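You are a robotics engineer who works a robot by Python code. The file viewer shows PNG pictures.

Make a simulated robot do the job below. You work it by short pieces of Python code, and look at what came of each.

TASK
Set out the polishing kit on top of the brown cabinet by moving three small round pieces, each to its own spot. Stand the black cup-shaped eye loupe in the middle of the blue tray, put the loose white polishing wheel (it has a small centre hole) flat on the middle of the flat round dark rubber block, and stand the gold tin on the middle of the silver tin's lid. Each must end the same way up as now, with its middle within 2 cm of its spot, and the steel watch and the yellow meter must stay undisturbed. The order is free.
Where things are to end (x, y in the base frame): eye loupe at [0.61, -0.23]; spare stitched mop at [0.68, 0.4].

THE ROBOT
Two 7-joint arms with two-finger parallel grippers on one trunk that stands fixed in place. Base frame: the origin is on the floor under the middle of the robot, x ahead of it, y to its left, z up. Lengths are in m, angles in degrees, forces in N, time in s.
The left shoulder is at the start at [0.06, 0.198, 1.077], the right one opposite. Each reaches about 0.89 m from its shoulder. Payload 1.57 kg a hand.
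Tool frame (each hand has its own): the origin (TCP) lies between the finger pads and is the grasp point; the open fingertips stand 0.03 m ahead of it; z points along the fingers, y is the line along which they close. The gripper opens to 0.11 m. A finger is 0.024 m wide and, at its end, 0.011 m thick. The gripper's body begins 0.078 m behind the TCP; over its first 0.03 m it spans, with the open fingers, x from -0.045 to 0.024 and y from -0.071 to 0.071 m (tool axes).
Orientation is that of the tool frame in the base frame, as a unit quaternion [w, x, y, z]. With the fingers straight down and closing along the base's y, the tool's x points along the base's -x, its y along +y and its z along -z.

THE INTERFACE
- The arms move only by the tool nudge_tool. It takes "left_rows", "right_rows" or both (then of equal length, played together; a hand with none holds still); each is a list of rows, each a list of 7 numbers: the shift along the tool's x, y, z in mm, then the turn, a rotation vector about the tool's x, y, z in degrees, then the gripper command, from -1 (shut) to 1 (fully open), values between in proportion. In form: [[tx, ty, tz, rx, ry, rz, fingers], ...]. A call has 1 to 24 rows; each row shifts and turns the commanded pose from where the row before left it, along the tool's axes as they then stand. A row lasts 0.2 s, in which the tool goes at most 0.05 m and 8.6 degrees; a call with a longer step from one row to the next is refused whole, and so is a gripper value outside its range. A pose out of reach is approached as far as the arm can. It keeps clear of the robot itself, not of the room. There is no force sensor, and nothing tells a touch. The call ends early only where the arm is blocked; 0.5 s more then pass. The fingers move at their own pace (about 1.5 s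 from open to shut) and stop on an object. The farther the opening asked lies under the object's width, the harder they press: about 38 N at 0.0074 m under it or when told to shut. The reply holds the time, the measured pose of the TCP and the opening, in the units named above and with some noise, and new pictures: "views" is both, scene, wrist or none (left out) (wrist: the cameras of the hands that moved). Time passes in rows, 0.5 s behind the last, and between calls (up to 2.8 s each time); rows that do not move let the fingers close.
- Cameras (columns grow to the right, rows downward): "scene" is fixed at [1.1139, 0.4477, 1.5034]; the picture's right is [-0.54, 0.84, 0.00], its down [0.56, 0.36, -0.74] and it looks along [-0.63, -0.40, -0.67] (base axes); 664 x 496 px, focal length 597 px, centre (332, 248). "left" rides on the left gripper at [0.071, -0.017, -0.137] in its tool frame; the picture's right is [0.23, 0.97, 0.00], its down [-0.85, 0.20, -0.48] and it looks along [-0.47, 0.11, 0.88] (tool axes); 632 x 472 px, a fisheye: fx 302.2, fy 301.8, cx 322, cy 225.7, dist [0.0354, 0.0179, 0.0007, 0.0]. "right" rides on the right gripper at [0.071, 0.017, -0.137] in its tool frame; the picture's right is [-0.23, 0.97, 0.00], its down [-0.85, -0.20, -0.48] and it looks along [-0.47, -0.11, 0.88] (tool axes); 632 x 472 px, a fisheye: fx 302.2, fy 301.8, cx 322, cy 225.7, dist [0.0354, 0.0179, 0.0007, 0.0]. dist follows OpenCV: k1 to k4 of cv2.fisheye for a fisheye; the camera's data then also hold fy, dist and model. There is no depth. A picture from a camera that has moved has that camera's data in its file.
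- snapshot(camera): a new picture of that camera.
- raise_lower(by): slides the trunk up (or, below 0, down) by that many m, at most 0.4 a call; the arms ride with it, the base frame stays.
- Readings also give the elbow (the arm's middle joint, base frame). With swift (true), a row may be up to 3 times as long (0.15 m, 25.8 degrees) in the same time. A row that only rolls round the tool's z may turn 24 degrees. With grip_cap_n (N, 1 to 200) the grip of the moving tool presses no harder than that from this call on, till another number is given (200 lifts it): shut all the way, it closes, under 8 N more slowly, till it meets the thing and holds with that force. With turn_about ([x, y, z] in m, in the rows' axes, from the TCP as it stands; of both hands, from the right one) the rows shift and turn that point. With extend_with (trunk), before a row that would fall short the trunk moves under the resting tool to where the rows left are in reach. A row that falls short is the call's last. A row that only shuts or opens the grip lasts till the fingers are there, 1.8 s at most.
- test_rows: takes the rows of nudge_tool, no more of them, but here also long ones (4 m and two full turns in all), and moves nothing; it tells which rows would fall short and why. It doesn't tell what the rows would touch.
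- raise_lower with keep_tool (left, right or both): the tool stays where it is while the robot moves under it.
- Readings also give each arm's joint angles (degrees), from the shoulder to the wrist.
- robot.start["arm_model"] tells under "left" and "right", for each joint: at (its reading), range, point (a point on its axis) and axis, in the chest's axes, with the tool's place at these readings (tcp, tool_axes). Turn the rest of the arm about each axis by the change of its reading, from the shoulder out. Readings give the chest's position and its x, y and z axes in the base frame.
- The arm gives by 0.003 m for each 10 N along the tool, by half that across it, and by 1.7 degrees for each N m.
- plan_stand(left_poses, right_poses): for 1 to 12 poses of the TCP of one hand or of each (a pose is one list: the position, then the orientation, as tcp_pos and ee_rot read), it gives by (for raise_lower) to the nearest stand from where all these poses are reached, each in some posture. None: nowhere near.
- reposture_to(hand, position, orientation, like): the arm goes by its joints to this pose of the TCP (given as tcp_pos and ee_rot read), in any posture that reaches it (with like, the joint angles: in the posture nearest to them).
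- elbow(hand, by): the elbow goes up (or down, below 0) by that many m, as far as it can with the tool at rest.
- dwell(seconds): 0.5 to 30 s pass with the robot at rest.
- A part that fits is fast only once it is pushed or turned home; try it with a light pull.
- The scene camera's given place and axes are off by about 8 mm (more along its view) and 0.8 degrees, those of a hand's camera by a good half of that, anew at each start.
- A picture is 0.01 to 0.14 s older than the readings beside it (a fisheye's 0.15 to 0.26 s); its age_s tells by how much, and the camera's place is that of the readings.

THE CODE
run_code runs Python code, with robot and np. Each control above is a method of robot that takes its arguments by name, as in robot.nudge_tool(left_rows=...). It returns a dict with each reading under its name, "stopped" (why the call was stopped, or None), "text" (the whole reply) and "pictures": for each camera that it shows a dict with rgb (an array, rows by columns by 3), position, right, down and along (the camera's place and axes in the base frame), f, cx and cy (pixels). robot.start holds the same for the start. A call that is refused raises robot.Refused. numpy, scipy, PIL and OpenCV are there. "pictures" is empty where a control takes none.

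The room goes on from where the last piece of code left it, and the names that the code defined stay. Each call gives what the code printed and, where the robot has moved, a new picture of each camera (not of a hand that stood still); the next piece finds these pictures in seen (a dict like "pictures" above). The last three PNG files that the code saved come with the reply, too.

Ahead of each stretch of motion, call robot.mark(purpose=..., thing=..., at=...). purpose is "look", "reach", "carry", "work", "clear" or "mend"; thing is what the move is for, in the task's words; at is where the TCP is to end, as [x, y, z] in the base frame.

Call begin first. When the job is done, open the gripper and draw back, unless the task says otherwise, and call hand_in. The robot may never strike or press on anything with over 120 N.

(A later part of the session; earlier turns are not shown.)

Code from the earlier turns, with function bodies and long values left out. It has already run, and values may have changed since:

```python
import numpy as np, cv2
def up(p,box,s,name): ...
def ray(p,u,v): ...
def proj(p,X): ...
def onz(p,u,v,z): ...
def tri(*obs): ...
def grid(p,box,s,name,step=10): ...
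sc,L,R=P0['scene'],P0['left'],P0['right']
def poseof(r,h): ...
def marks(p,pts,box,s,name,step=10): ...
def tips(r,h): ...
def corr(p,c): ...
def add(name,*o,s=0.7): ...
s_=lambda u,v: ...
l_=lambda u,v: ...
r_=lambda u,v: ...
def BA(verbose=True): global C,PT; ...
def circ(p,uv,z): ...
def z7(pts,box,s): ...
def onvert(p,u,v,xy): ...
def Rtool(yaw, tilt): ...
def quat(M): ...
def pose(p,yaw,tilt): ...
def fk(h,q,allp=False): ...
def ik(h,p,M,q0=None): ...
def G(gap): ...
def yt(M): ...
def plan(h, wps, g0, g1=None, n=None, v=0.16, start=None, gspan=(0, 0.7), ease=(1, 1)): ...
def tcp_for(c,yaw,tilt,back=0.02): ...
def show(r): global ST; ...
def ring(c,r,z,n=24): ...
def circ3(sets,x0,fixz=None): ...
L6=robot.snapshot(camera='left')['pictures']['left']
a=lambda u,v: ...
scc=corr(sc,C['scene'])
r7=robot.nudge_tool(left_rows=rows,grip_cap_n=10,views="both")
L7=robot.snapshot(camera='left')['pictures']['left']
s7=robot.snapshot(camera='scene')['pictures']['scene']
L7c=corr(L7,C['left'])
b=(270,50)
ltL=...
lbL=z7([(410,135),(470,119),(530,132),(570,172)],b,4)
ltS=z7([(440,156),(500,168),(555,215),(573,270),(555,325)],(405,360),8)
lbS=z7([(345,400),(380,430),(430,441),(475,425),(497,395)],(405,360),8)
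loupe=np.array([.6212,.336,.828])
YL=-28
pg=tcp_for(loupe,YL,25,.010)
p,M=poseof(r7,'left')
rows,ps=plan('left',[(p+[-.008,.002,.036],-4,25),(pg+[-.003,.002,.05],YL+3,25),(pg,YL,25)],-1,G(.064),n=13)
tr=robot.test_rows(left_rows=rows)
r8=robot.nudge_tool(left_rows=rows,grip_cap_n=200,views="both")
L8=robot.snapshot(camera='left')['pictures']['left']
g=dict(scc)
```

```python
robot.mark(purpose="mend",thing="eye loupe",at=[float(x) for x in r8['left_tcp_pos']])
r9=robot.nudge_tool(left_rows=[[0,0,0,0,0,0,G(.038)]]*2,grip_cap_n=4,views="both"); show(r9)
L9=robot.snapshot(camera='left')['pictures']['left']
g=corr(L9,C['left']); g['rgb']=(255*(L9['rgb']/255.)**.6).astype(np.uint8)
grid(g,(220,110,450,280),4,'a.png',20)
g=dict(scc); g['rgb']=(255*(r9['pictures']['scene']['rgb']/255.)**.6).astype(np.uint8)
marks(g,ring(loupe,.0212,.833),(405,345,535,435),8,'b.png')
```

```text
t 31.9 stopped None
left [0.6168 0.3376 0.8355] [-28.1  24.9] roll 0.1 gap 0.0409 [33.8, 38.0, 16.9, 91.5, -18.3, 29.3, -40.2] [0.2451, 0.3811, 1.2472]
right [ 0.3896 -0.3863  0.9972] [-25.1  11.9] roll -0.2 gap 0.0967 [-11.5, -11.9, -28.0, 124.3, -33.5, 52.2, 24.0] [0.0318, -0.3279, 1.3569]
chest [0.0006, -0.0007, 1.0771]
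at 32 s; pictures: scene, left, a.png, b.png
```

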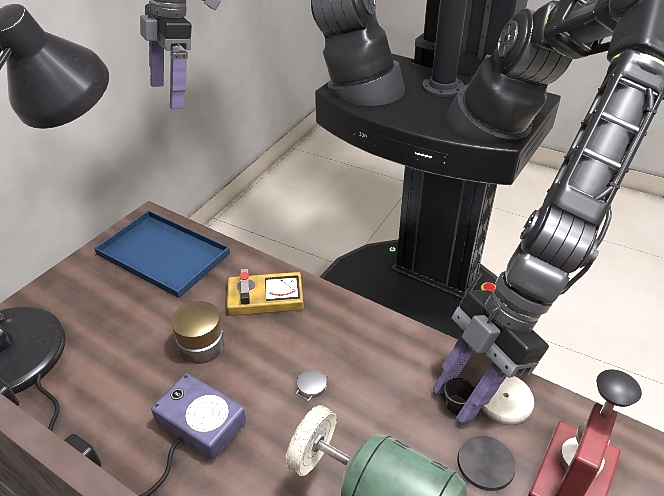

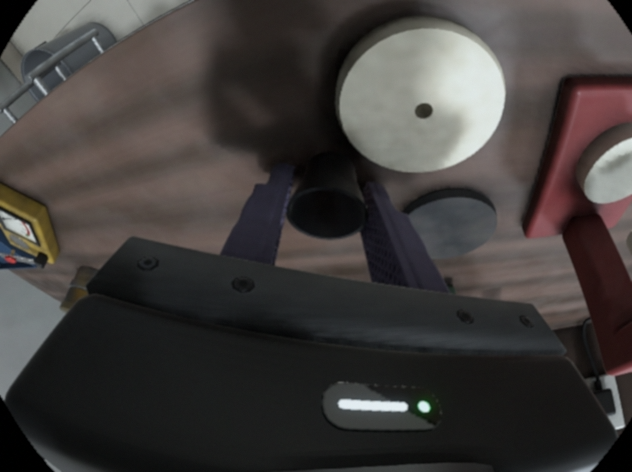

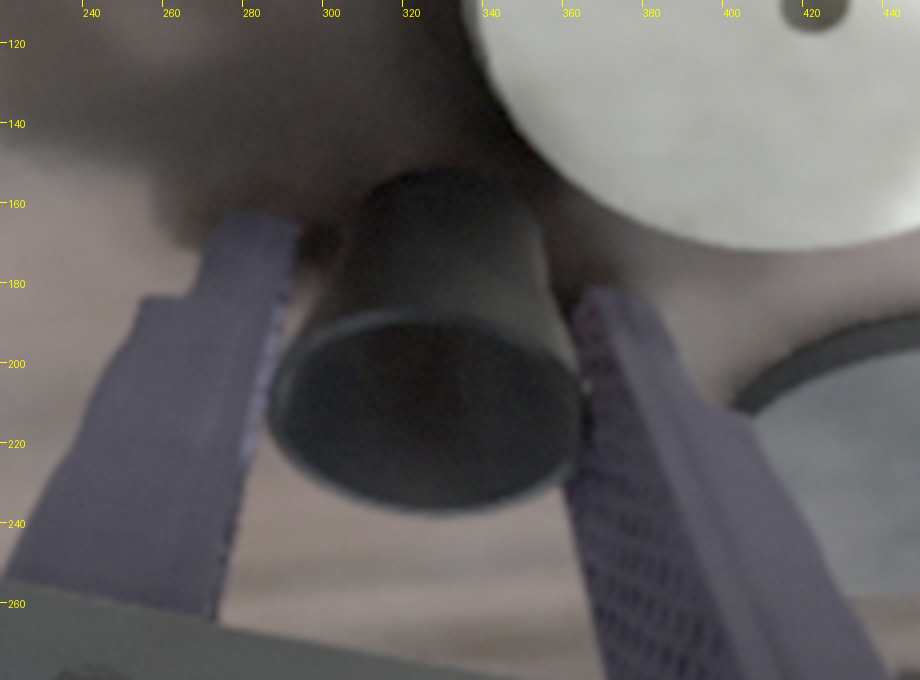

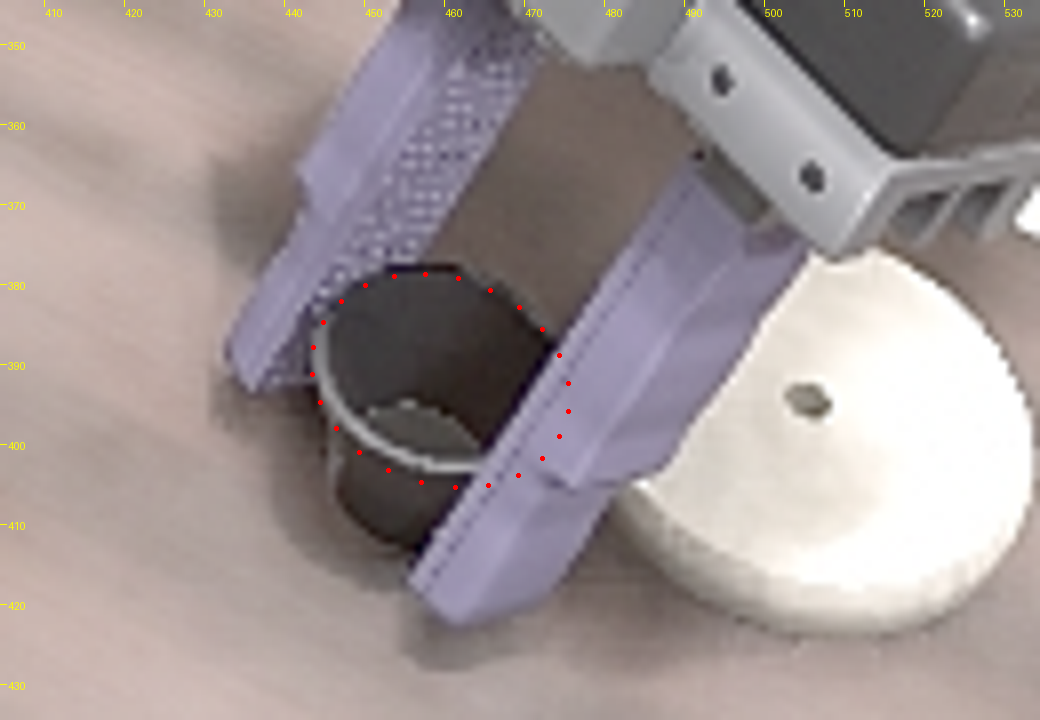

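```python
pgr,Mg=poseof(r9,'left')
lo=np.array([.6203,.3345,.828]); offL=Mg.T@(lo-pgr)
tray=np.array([.6085,-.2295,.828+.002]); YT=-38
pl=tray-Rtool(YT,25)@offL
robot.mark(purpose="carry",thing="eye loupe",at=[float(x) for x in pl])
rows,ps=plan('left',[(pgr+[0,-.003,.03],-28,25),(pgr+[-.002,-.03,.07],-28.5,25)],G(.038),n=6)
r10=robot.nudge_tool(left_rows=rows,views="both"); show(r10)
g=dict(r10['pictures']['left']); g['rgb']=(255*(g['rgb']/255.)**.6).astype(np.uint8)
grid(g,(220,110,450,280),4,'a.png',20)
p,M=poseof(r10,'left')
g=dict(scc); g['rgb']=(255*(r10['pictures']['scene']['rgb']/255.)**.6).astype(np.uint8)
c=p+M@offL
marks(g,ring(c,.0212,c[2]+.005)+ring(c,.0143,c[2]-.028),(395,295,525,395),8,'b.png')
```

```text
left rows 6 max step 16.5 0.2
t 33.4 stopped None
left [0.6158 0.3061 0.9064] [-28.3  25.2] roll 0.1 gap 0.0409 [29.8, 29.8, 18.2, 94.2, -17.0, 34.8, -35.9] [0.2245, 0.3581, 1.2838]
right [ 0.3896 -0.3865  0.9971] [-25.1  11.9] roll -0.2 gap 0.0967 [-11.5, -11.9, -28.0, 124.3, -33.5, 52.1, 24.0] [0.0318, -0.3279, 1.3569]
chest [0.0005, -0.0009, 1.0771]
at 33 s; pictures: scene, left, a.png, b.png
```

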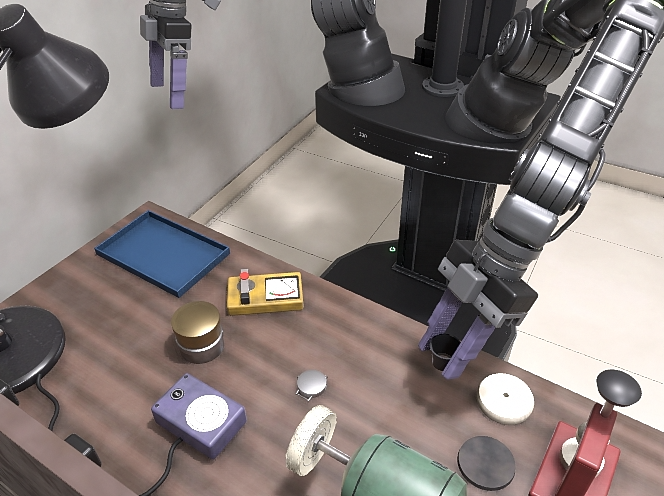

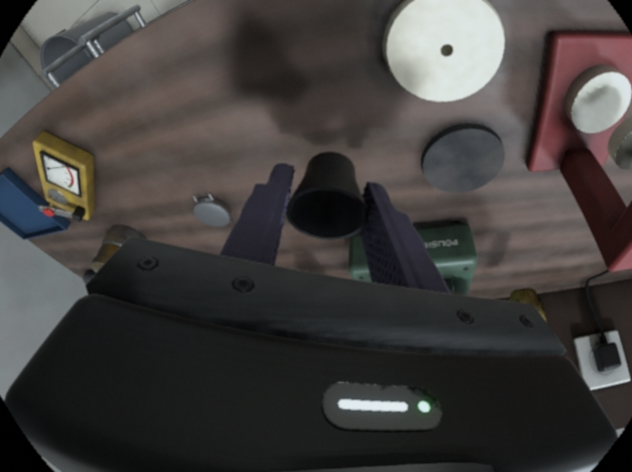

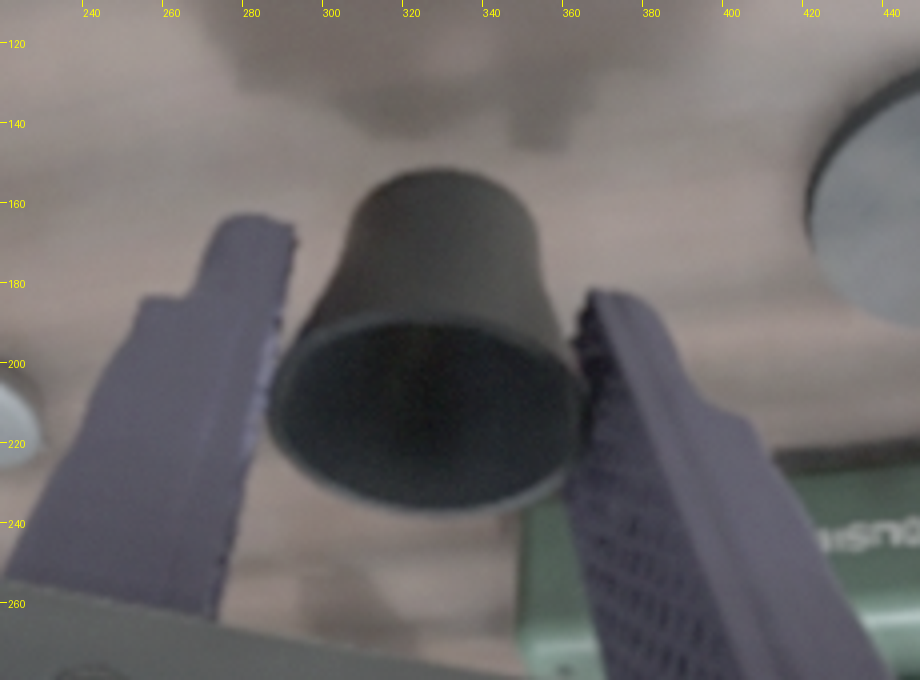

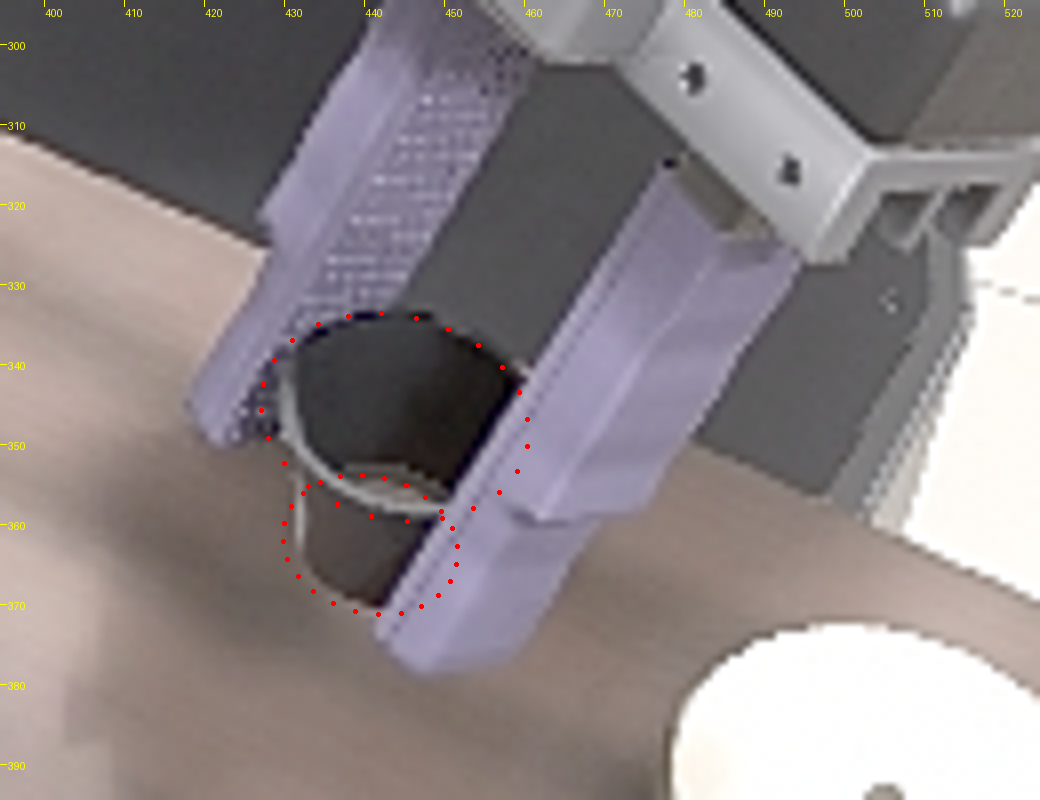

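```python
p,M=poseof(r10,'left')
rows,ps=plan('left',[(np.array([.606,.10,.922]),-32,25),(np.array([.602,-.10,.922]),-36,25),(pl+[0,.015,.055],YT,25),(pl+[0,0,.015],YT,25)],G(.038),v=.17)
q=np.array(r10['left_joint angles'])
for pp,MM in ps[::3]:
    q,e=ik('left',pp,MM,q); pts=fk('left',q,True)[2]
    print(pp.round(3),e,q,proj(scc,[pts[5]]+[pp+MM@[0,-.071,-.12]]).round().tolist())
tr=robot.test_rows(left_rows=rows);print(tr['text'])
assert 'every row' in tr['text']
r11=robot.nudge_tool(left_rows=rows,views="both"); show(r11); print(pl)
L11=r11['pictures']['left'];s11=r11['pictures']['scene']
p,M=poseof(r11,'left');c=p+M@offL
g=dict(scc); g['rgb']=(255*(s11['rgb']/255.)**.7).astype(np.uint8)
marks(g,ring(c,.0212,c[2]+.005)+ring(c,.0143,c[2]-.028)+[[.6085,-.2295,.802]],(85,180,245,305),7,'b.png')
```

```text
left rows 23 max step 34.9 0.7
[0.616 0.302 0.907] 0.0 [ 29.  30.  18.  94. -18.  35. -35.] [[545.0, 176.0], [453.0, 234.0]]
[0.613 0.251 0.912] 0.0 [ 23.  29.  17.  98. -20.  33. -28.] [[503.0, 159.0], [420.0, 216.0]]
[0.608 0.165 0.92 ] 0.0 [ 10.  30.  13. 101. -26.  31. -15.] [[435.0, 135.0], [366.0, 189.0]]
[0.605 0.071 0.922] 0.0 [ -3.  33.  10. 100. -30.  31.  -2.] [[372.0, 109.0], [312.0, 167.0]]
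[ 0.603 -0.022  0.922] 0.0 [-15.  40.   8.  94. -33.  32.   8.] [[310.0, 90.0], [262.0, 147.0]]
[ 0.602 -0.116  0.921] 0.0 [-24.  50.   8.  83. -34.  36.  14.] [[254.0, 78.0], [216.0, 131.0]]
[ 0.605 -0.204  0.898] 0.0 [-31.  63.   8.  67. -34.  41.  16.] [[208.0, 78.0], [177.0, 130.0]]
[ 0.606 -0.225  0.857] 0.0 [-32.  70.   7.  62. -34.  39.  18.] [[201.0, 102.0], [172.0, 148.0]]
every row is in reach
t 39.0 stopped None
left [ 0.6046 -0.2251  0.854 ] [-38.3  25.1] roll -0.1 gap 0.0409 [-31.9, 69.4, 7.4, 63.6, -35.0, 37.7, 18.2] [0.3126, 0.0734, 1.2045]
right [ 0.3896 -0.3869  0.9967] [-25.1  11.9] roll -0.2 gap 0.0967 [-11.5, -12.0, -27.9, 124.5, -33.6, 52.2, 24.2] [0.0319, -0.3253, 1.3576]
chest [0.0012, -0.0019, 1.0761]
[ 0.60558357 -0.22581662  0.8374858 ]
at 39 s; pictures: scene, left, b.png
```

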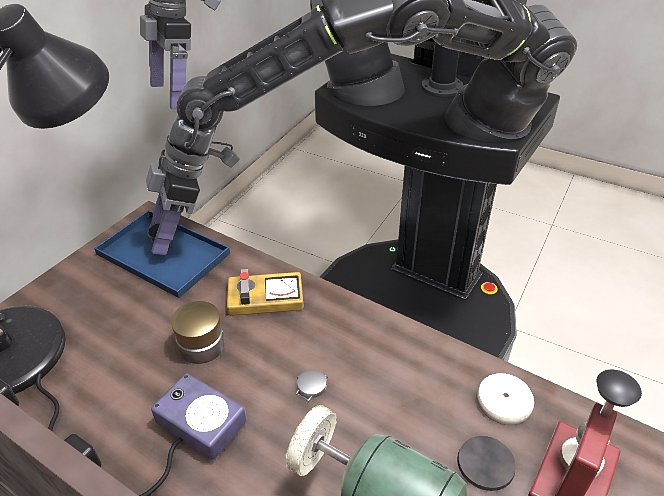

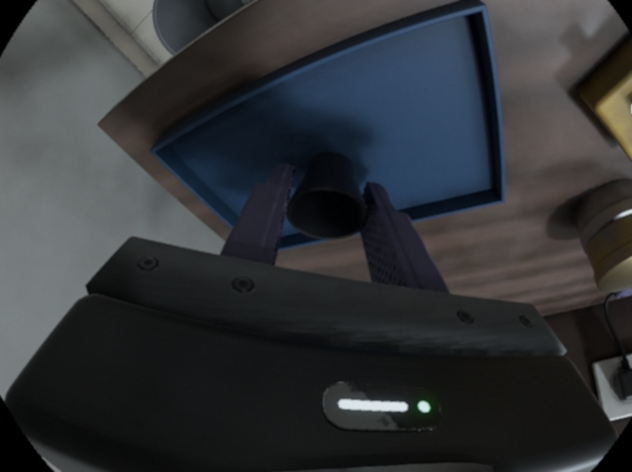

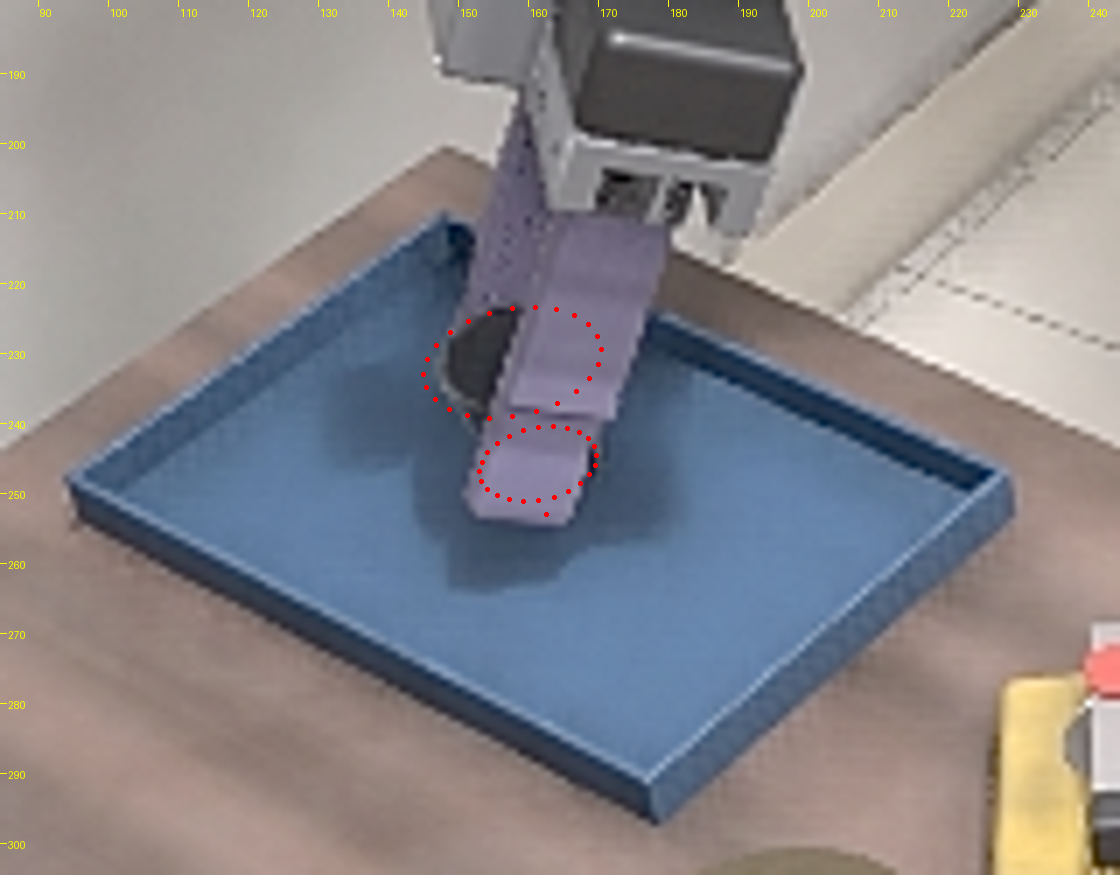

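```python
L11=robot.snapshot(camera='left')['pictures']['left']
g=dict(L11); g['rgb']=(255*(g['rgb']/255.)**.5).astype(np.uint8)
grid(g,(440,0,530,220),5,'a.png')
grid(g,(85,105,400,270),4,'b.png',20)
```

```text
at 39 s; pictures: a.png, b.png
```

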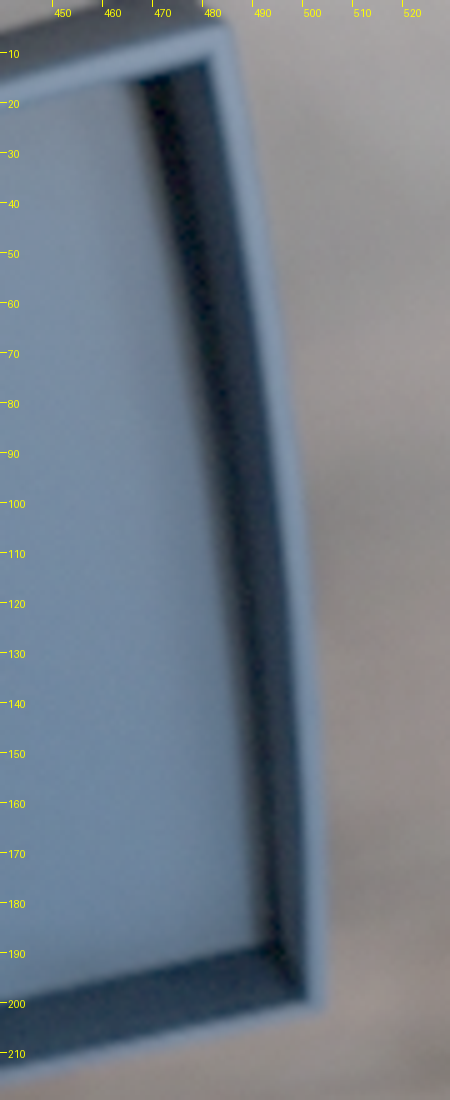

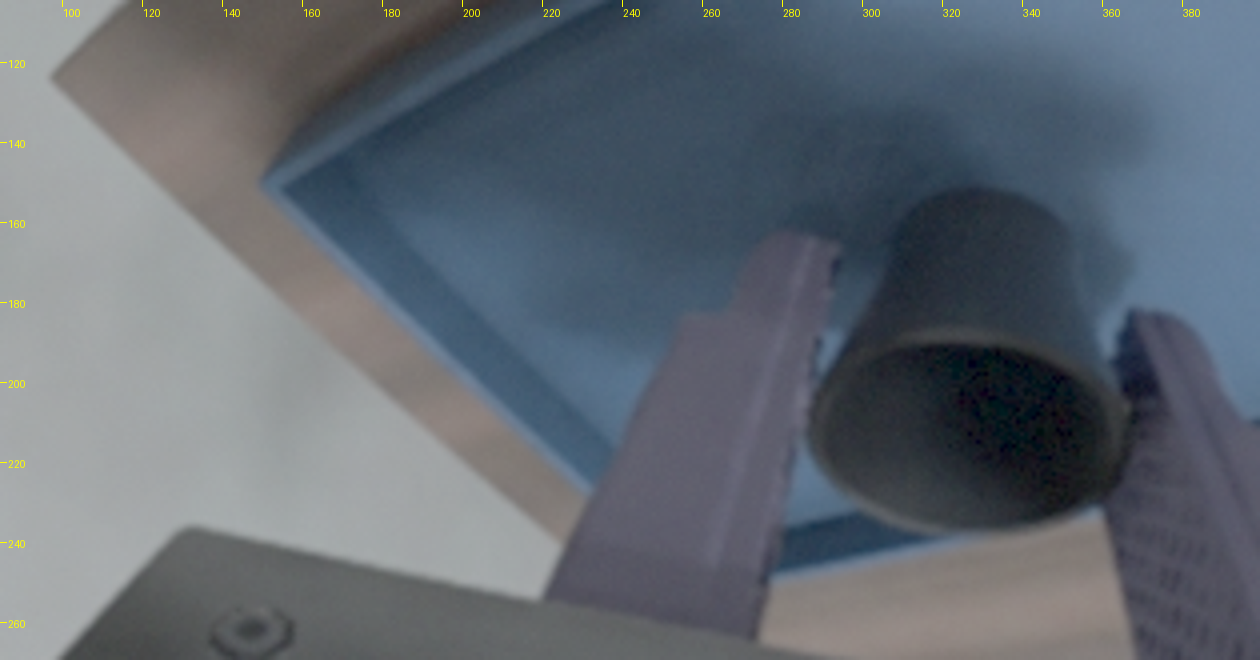

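```python
Lc11=corr(L11,C['left'])
c1=tri((Lc11,503.5,200.5),(scc,177.5,291));c2=tri((Lc11,483.5,7),(scc,228.3,247.3));c3=tri((Lc11,152.5,150.5),(scc,148.2,210.3))
print(c1,c2,c3,'corner',tri((Lc11,97,123.5),(scc,148.3,200.2)))
print('centre',(c1[0]+c3[0])/2)
zr=np.mean([c1[0][2],c2[0][2],c3[0][2]])
i1=onz(Lc11,501,199.5,zr); print('floor at c1',onvert(Lc11,493,188,i1[:2]))
i3=onz(Lc11,155,151.5,zr); print('floor at c3',onvert(Lc11,171,144,i3[:2]))
o1=onz(scc,177.7,291.5,zr); print('outer bottom',onvert(scc,178.3,297,o1[:2]))
rim=z7([(808,420),(850,355),(950,328),(1050,340),(1110,385),(1128,440),(1090,505),(980,535),(880,520),(825,475)],(85,105),4)
foot=z7([(900,230),(930,200),(975,187),(1030,198),(1062,228)],(85,105),4)
for z in(.848,.85,.852,.854): print(z,circ(Lc11,rim,z))
for z in(.815,.817,.819,.821): print(z,circ(Lc11,foot,z))
```

```text
(array([ 0.6724, -0.1304,  0.8151]), [0.0004, 0.0004]) (array([ 0.5453, -0.1305,  0.8148]), [0.0003, 0.0003]) (array([ 0.5451, -0.3258,  0.8165]), [0.0006, 0.0006]) corner (array([ 0.5088, -0.367 ,  0.801 ]), [0.0006, 0.0006])
centre [ 0.60875 -0.2281   0.8158 ]
floor at c1 [ 0.671 -0.135  0.804]
floor at c3 [ 0.553 -0.325  0.802]
outer bottom [ 0.674 -0.129  0.803]
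0.848 (array([ 0.6105, -0.2316,  0.0219]), np.float64(0.0006))
0.85 (array([ 0.6083, -0.2303,  0.0214]), np.float64(0.0006))
0.852 (array([ 0.6061, -0.2291,  0.021 ]), np.float64(0.0006))
0.854 (array([ 0.604 , -0.2279,  0.0205]), np.float64(0.0006))
0.815 (array([ 0.6072, -0.23  ,  0.0129]), np.float64(0.0001))
0.817 (array([ 0.6056, -0.2291,  0.0127]), np.float64(0.0001))
0.819 (array([ 0.604 , -0.2282,  0.0125]), np.float64(0.0001))
0.821 (array([ 0.6024, -0.2273,  0.0123]), np.float64(0.0001))
at 39 s; pictures: none, as the robot has not moved
```

```python
p,M=poseof(r11,'left'); pl=np.array([p[0]+.0015,p[1],.8378])
robot.mark(purpose="carry",thing="eye loupe",at=[float(x) for x in pl])
rows,ps=plan('left',[(pl,-38.3,25)],G(.038),n=5)
r12=robot.nudge_tool(left_rows=rows,views="both"); show(r12)
g=dict(r12['pictures']['left']); g['rgb']=(255*(g['rgb']/255.)**.5).astype(np.uint8)
grid(g,(220,110,450,280),4,'a.png',20)
g=dict(scc); g['rgb']=(255*(r12['pictures']['scene']['rgb']/255.)**.7).astype(np.uint8)
grid(g,(120,205,210,280),10,'b.png')
```

```text
left rows 5 max step 4.1 0.0
t 40.2 stopped None
left [ 0.605  -0.2258  0.8395] [-38.2  25.3] roll -0.2 gap 0.0409 [-31.7, 71.0, 6.9, 63.2, -35.2, 36.2, 18.4] [0.3156, 0.0693, 1.1947]
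right [ 0.3896 -0.3869  0.9968] [-25.1  11.9] roll -0.2 gap 0.0967 [-11.5, -12.0, -27.9, 124.5, -33.6, 52.2, 24.2] [0.0319, -0.3253, 1.3576]
chest [0.0012, -0.0019, 1.0762]
at 40 s; pictures: scene, left, a.png, b.png
```

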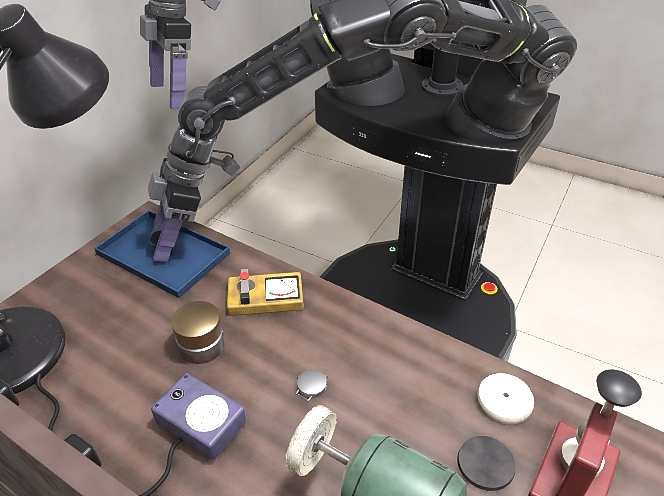

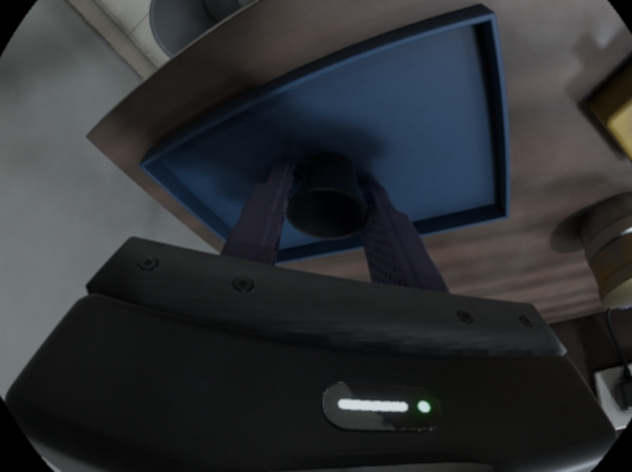

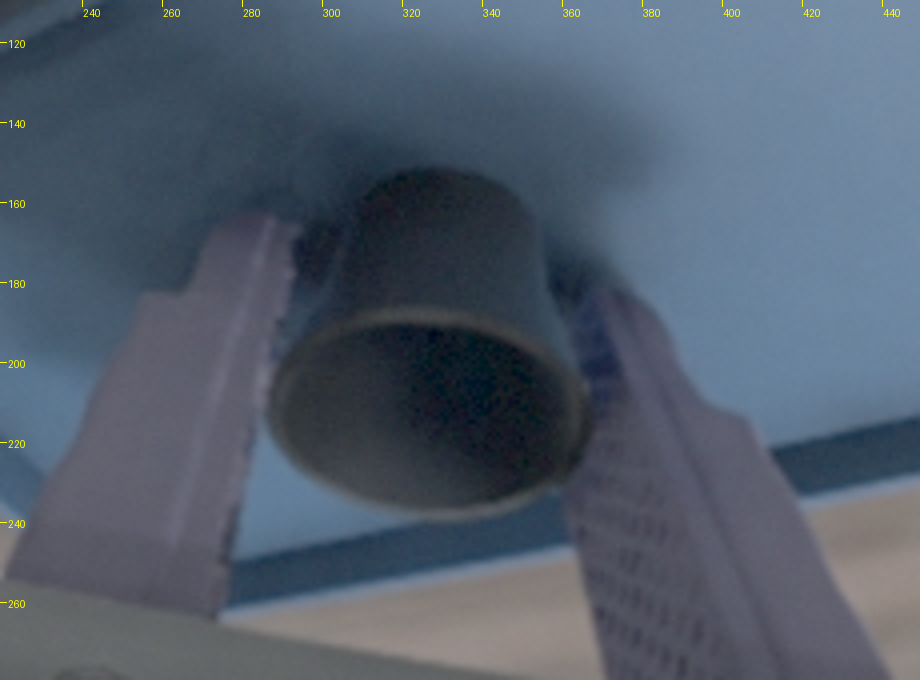

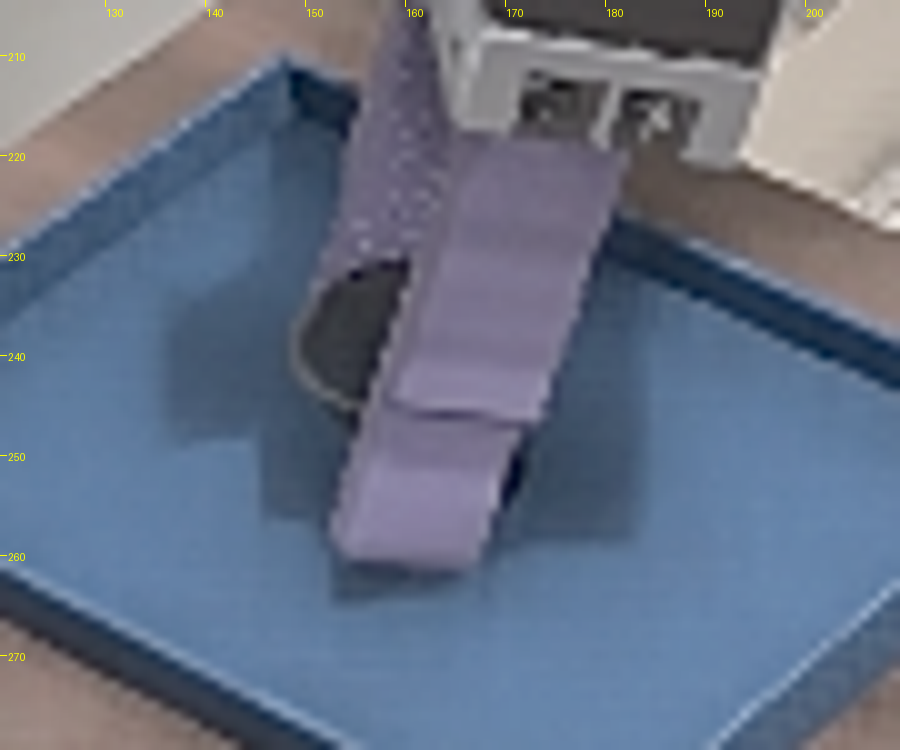

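```python
p,M=poseof(r12,'left'); pe=p+[-.022,.03,.08]
robot.mark(purpose="clear",thing="eye loupe",at=[float(x) for x in pe])
rows,ps=plan('left',[(p+[-.009,.007,.045],-38,25),(pe,-35,25)],G(.068),n=6)
rows=[[0,0,0,0,0,0,G(.068)]]*2+rows
r13=robot.nudge_tool(left_rows=rows,views="both"); show(r13)
g=dict(scc); g['rgb']=(255*(r13['pictures']['scene']['rgb']/255.)**.7).astype(np.uint8)
marks(g,ring([.6088,-.229],.0212,.836)+ring([.6088,-.229],.0143,.803),(85,180,245,305),7,'b.png')
wheel=np.array([.5783,.3877,.8095]); YW,TW=38,14
pgw=tcp_for(wheel,YW,TW,.0266)+Rtool(YW,0)[:,0]*-.001
plw=pgw+[.68-.5783,.4021-.3877,.007]
print(pgw,plw)
for pp in (pgw+[0,0,.06],pgw,plw+[0,0,.03],plw,plw+[-.02,-.02,.07]):
    print(ik('left',pp,Rtool(YW,TW)),robot.plan_stand(left_poses=[pose(pp,YW,TW)])['text'][:30])
```

```text
left rows 6 max step 18.5 1.5
t 42.7 stopped None
left [ 0.5826 -0.1963  0.9164] [-35.1  24.9] roll 0.1 gap 0.068 [-32.7, 57.0, 7.6, 74.9, -36.0, 39.9, 23.6] [0.2926, 0.1024, 1.2591]
right [ 0.3897 -0.3869  0.9967] [-25.1  11.9] roll -0.2 gap 0.0967 [-11.5, -11.9, -27.9, 124.4, -33.6, 52.1, 24.1] [0.0329, -0.3256, 1.3581]
chest [0.0011, -0.0017, 1.0763]
[0.57401707 0.3843538  0.83530987] [0.67571707 0.3987538  0.84230987]
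(array([  5.,  30., -13.,  93., -27.,  42.,  39.]), np.float64(0.0)) by: 0.0
(array([  4.,  37., -17.,  94., -25.,  34.,  39.]), np.float64(0.0)) by: 0.0
(array([  9.,  51.,  -9.,  60., -22.,  53.,  33.]), np.float64(0.0)) by: 0.0
(array([ 10.,  54., -10.,  60., -22.,  50.,  33.]), np.float64(0.0)) by: 0.0
(array([  6.,  43.,  -9.,  68., -23.,  54.,  36.]), np.float64(0.0)) by: 0.0
at 43 s; pictures: scene, left, b.png
```

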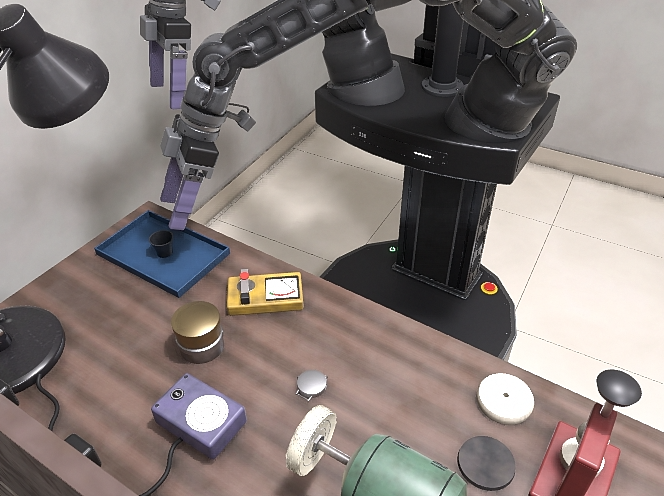

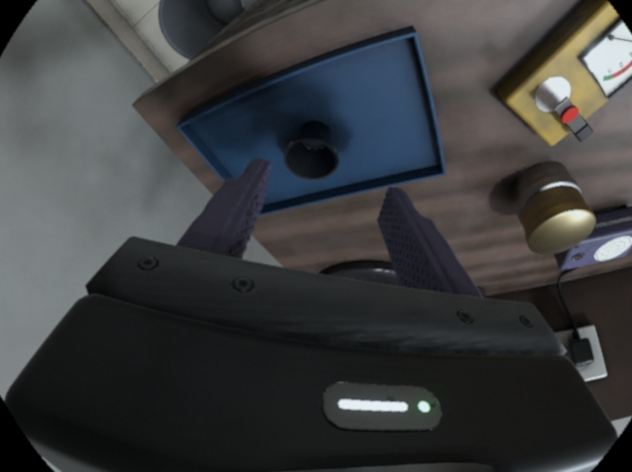

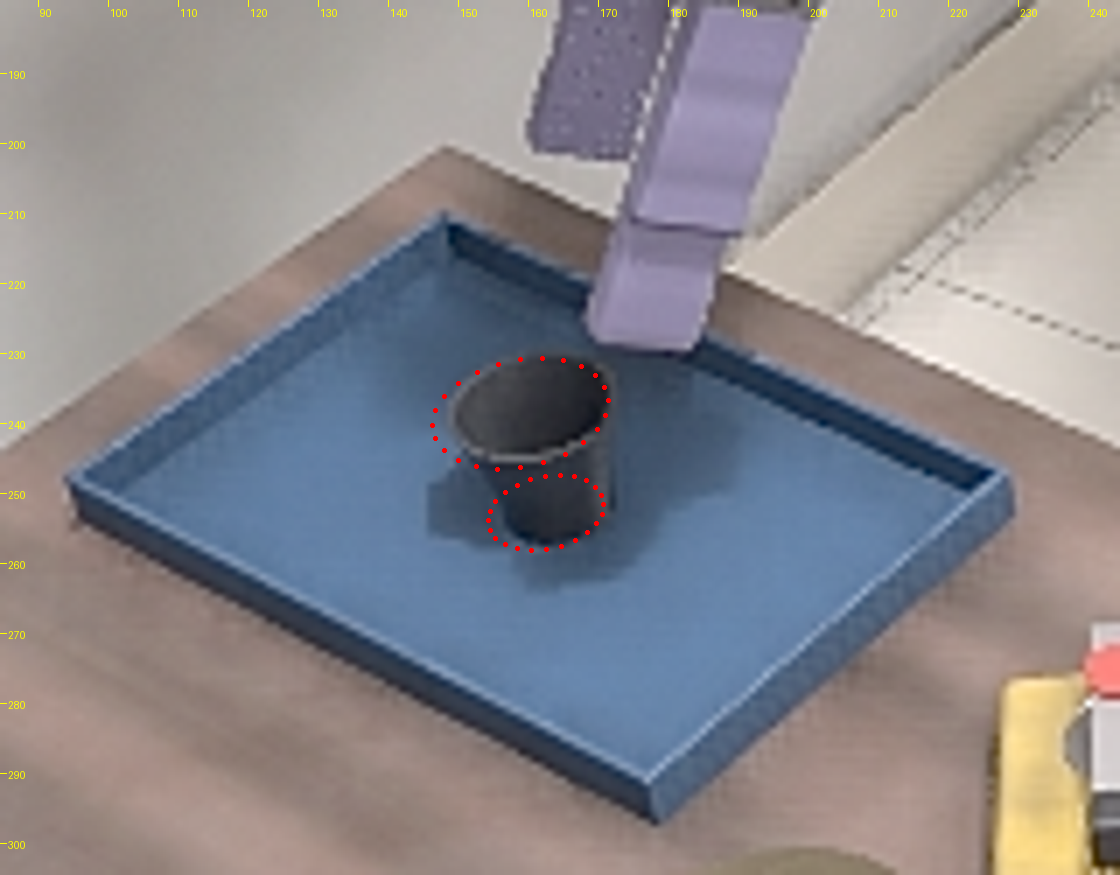

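```python
def clear_press(pp,MM):
    B=np.array([pp+MM@[x,y,z] for x in np.linspace(-.03,.03,5) for y in np.linspace(-.071,.071,15) for z in np.linspace(-.078,-.2,13)]+[pp+MM@[x,y,z] for x in(-.012,.012) for y in(-.066,.066) for z in np.linspace(-.078,0,8)])
    dk=np.hypot(np.maximum(np.hypot(B[:,0]-.621,B[:,1]-.501)-.024,0),np.maximum(np.abs(B[:,2]-.965)-.014,0))
    lo=np.array([.61,.486,.8]);hi=np.array([.696,.513,.92])
    da=np.linalg.norm(np.maximum(np.maximum(lo-B,B-hi),0),axis=1)
    return round(min(dk.min(),da.min()),3)
rows,ps=plan('left',[(np.array([.565,-.02,.932]),-14,22),(np.array([.556,.25,.92]),24,16),(pgw+[-.011,-.012,.045],YW,TW)],G(.068),G(.102),v=.22)
print([clear_press(*x) for x in ps][-8:],[clear_press(pp,Rtool(YW,TW)) for pp in (pgw,(pgw+plw)/2+[0,0,.025],plw+[0,0,.02],plw,plw+[-.02,-.025,.07])])
tr=robot.test_rows(left_rows=rows);print(tr['text'])
assert 'every row' in tr['text'] and min(clear_press(*x) for x in ps)>.02
robot.mark(purpose="reach",thing="white polishing wheel",at=[float(x) for x in pgw])
r14=robot.nudge_tool(left_rows=rows,grip_cap_n=10,views="both"); show(r14); print(ps[-1][0])
L14=robot.snapshot(camera='left')['pictures']['left']
marks(corr(L14,C['left']),ring(wheel,.037,.816)+ring(wheel,.0385,.805)+[[.5783,.3877,.816]]+ring([.68,.4021],.0352,.807),(200,70,460,290),4,'a.png',20)
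g=dict(scc); g['rgb']=r14['pictures']['scene']['rgb']
marks(g,tips(r14,'left'),(440,320,600,440),7,'b.png')
```

```text
left rows 18 max step 41.0 6.1
[np.float64(0.247), np.float64(0.212), np.float64(0.178), np.float64(0.147), np.float64(0.122), np.float64(0.104), np.float64(0.094), np.float64(0.091)] [np.float64(0.08), np.float64(0.033), np.float64(0.021), np.float64(0.022), np.float64(0.044)]
every row is in reach
t 47.5 stopped None
left [0.5611 0.3731 0.8809] [38.1 13.9] roll 0.2 gap 0.1021 [-2.2, 29.7, -21.0, 98.0, -23.6, 37.4, 38.5] [0.2425, 0.2908, 1.3109]
right [ 0.3897 -0.3867  0.9986] [-25.1  11.9] roll -0.2 gap 0.0967 [-11.5, -11.9, -28.0, 124.4, -33.5, 52.1, 24.1] [0.0329, -0.3256, 1.3581]
chest [0.0024, 0.0002, 1.0772]
[0.56301707 0.3723538  0.88030987]
at 48 s; pictures: scene, left, a.png, b.png
```

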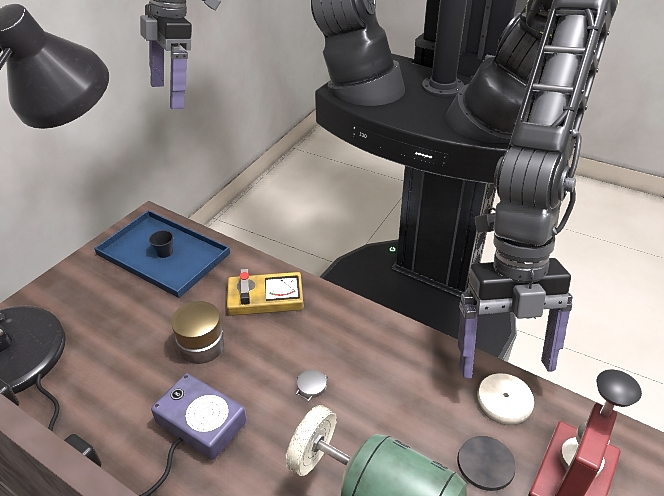

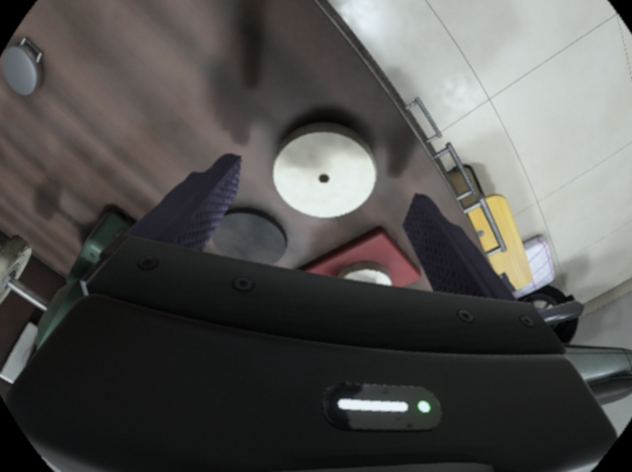

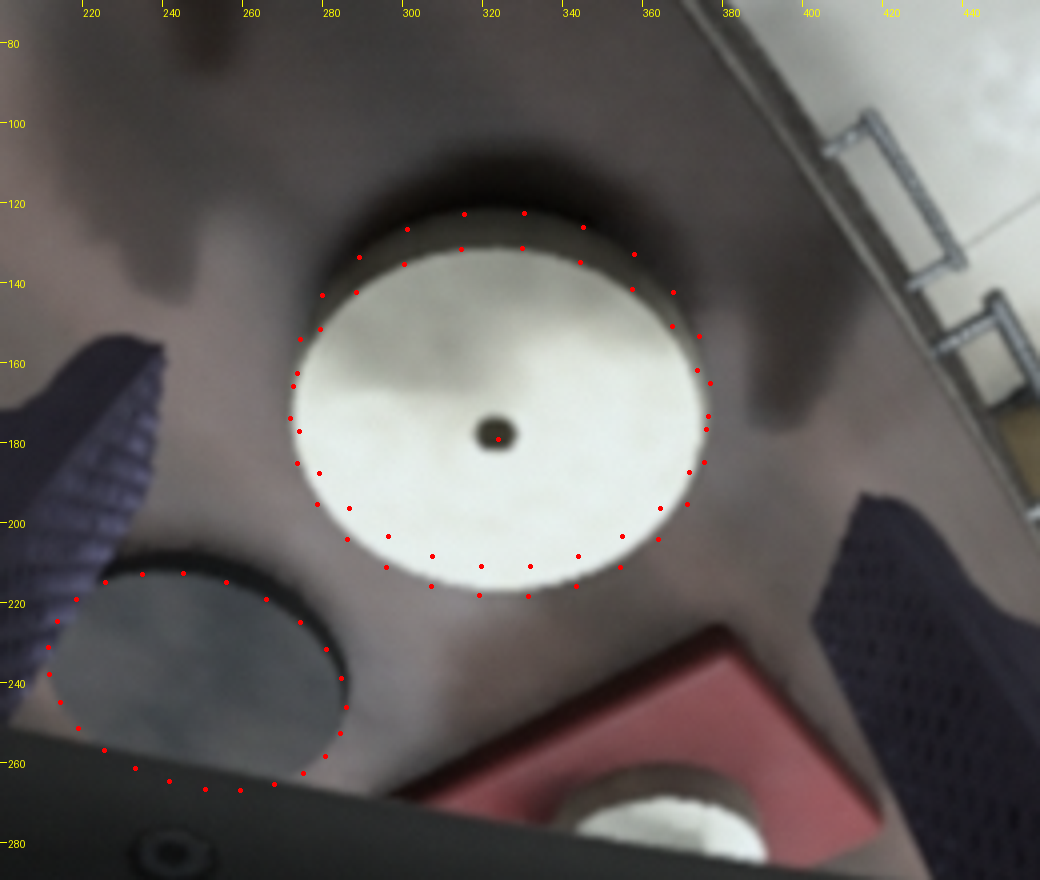

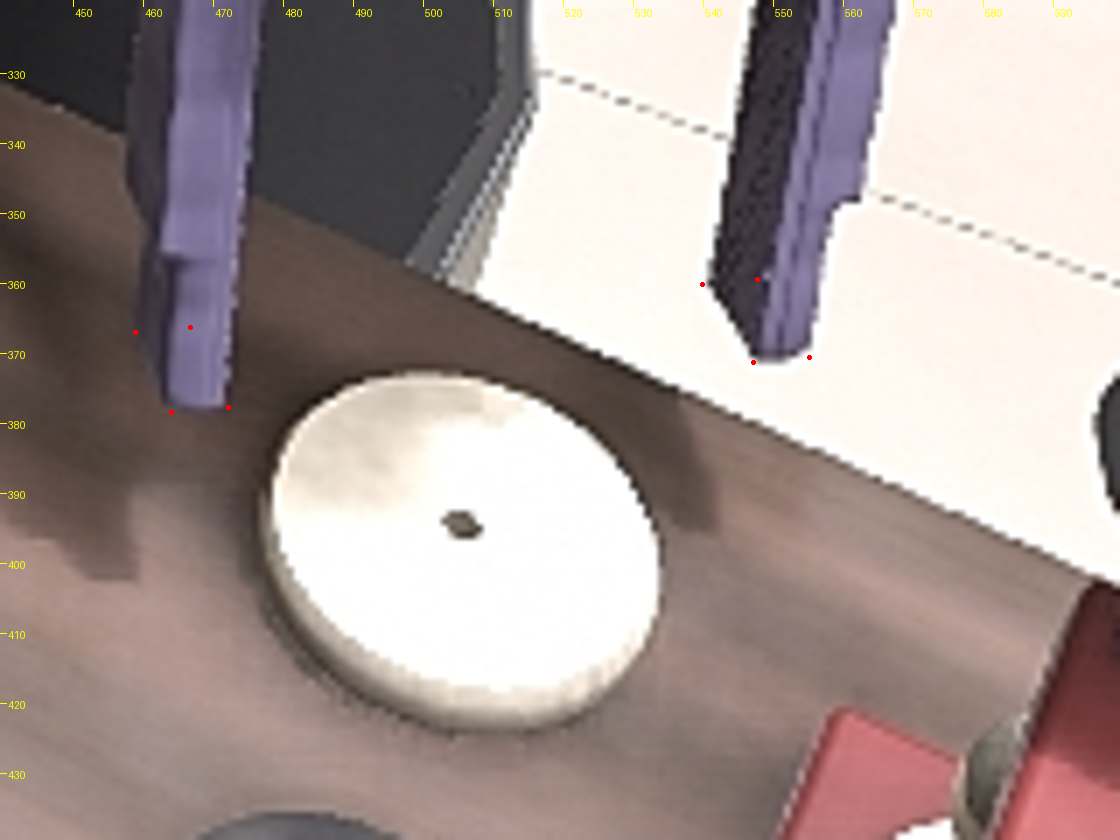

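```python
pgw=pgw+[-.0005,0,-.0005]
robot.mark(purpose="reach",thing="white polishing wheel",at=[float(x) for x in pgw])
rows,ps=plan('left',[(pgw,YW,TW)],G(.102),n=5)
rows+= [[0,0,0,0,0,0,G(.102)],[0,0,0,0,0,0,G(.071)],[0,0,0,0,0,0,G(.071)]]
r15=robot.nudge_tool(left_rows=rows,grip_cap_n=7,views="both"); show(r15); print(pgw)
grid(r15['pictures']['left'],(200,100,460,290),4,'a.png',20)
grid(r15['pictures']['scene'],(440,340,600,440),7,'b.png')
```

```text
left rows 5 max step 12.4 0.1
t 53.4 stopped None
left [0.5745 0.383  0.8373] [38.2 13.8] roll 0.1 gap 0.0706 [1.6, 36.6, -20.2, 94.3, -22.1, 33.4, 36.9] [0.2718, 0.2931, 1.2847]
right [ 0.3898 -0.3867  0.9985] [-25.1  11.9] roll -0.2 gap 0.0967 [-11.5, -11.9, -28.0, 124.4, -33.5, 52.1, 24.1] [0.0329, -0.3256, 1.3581]
chest [0.0025, 0.0002, 1.0772]
[0.57351707 0.3843538  0.83480987]
at 53 s; pictures: scene, left, a.png, b.png
```

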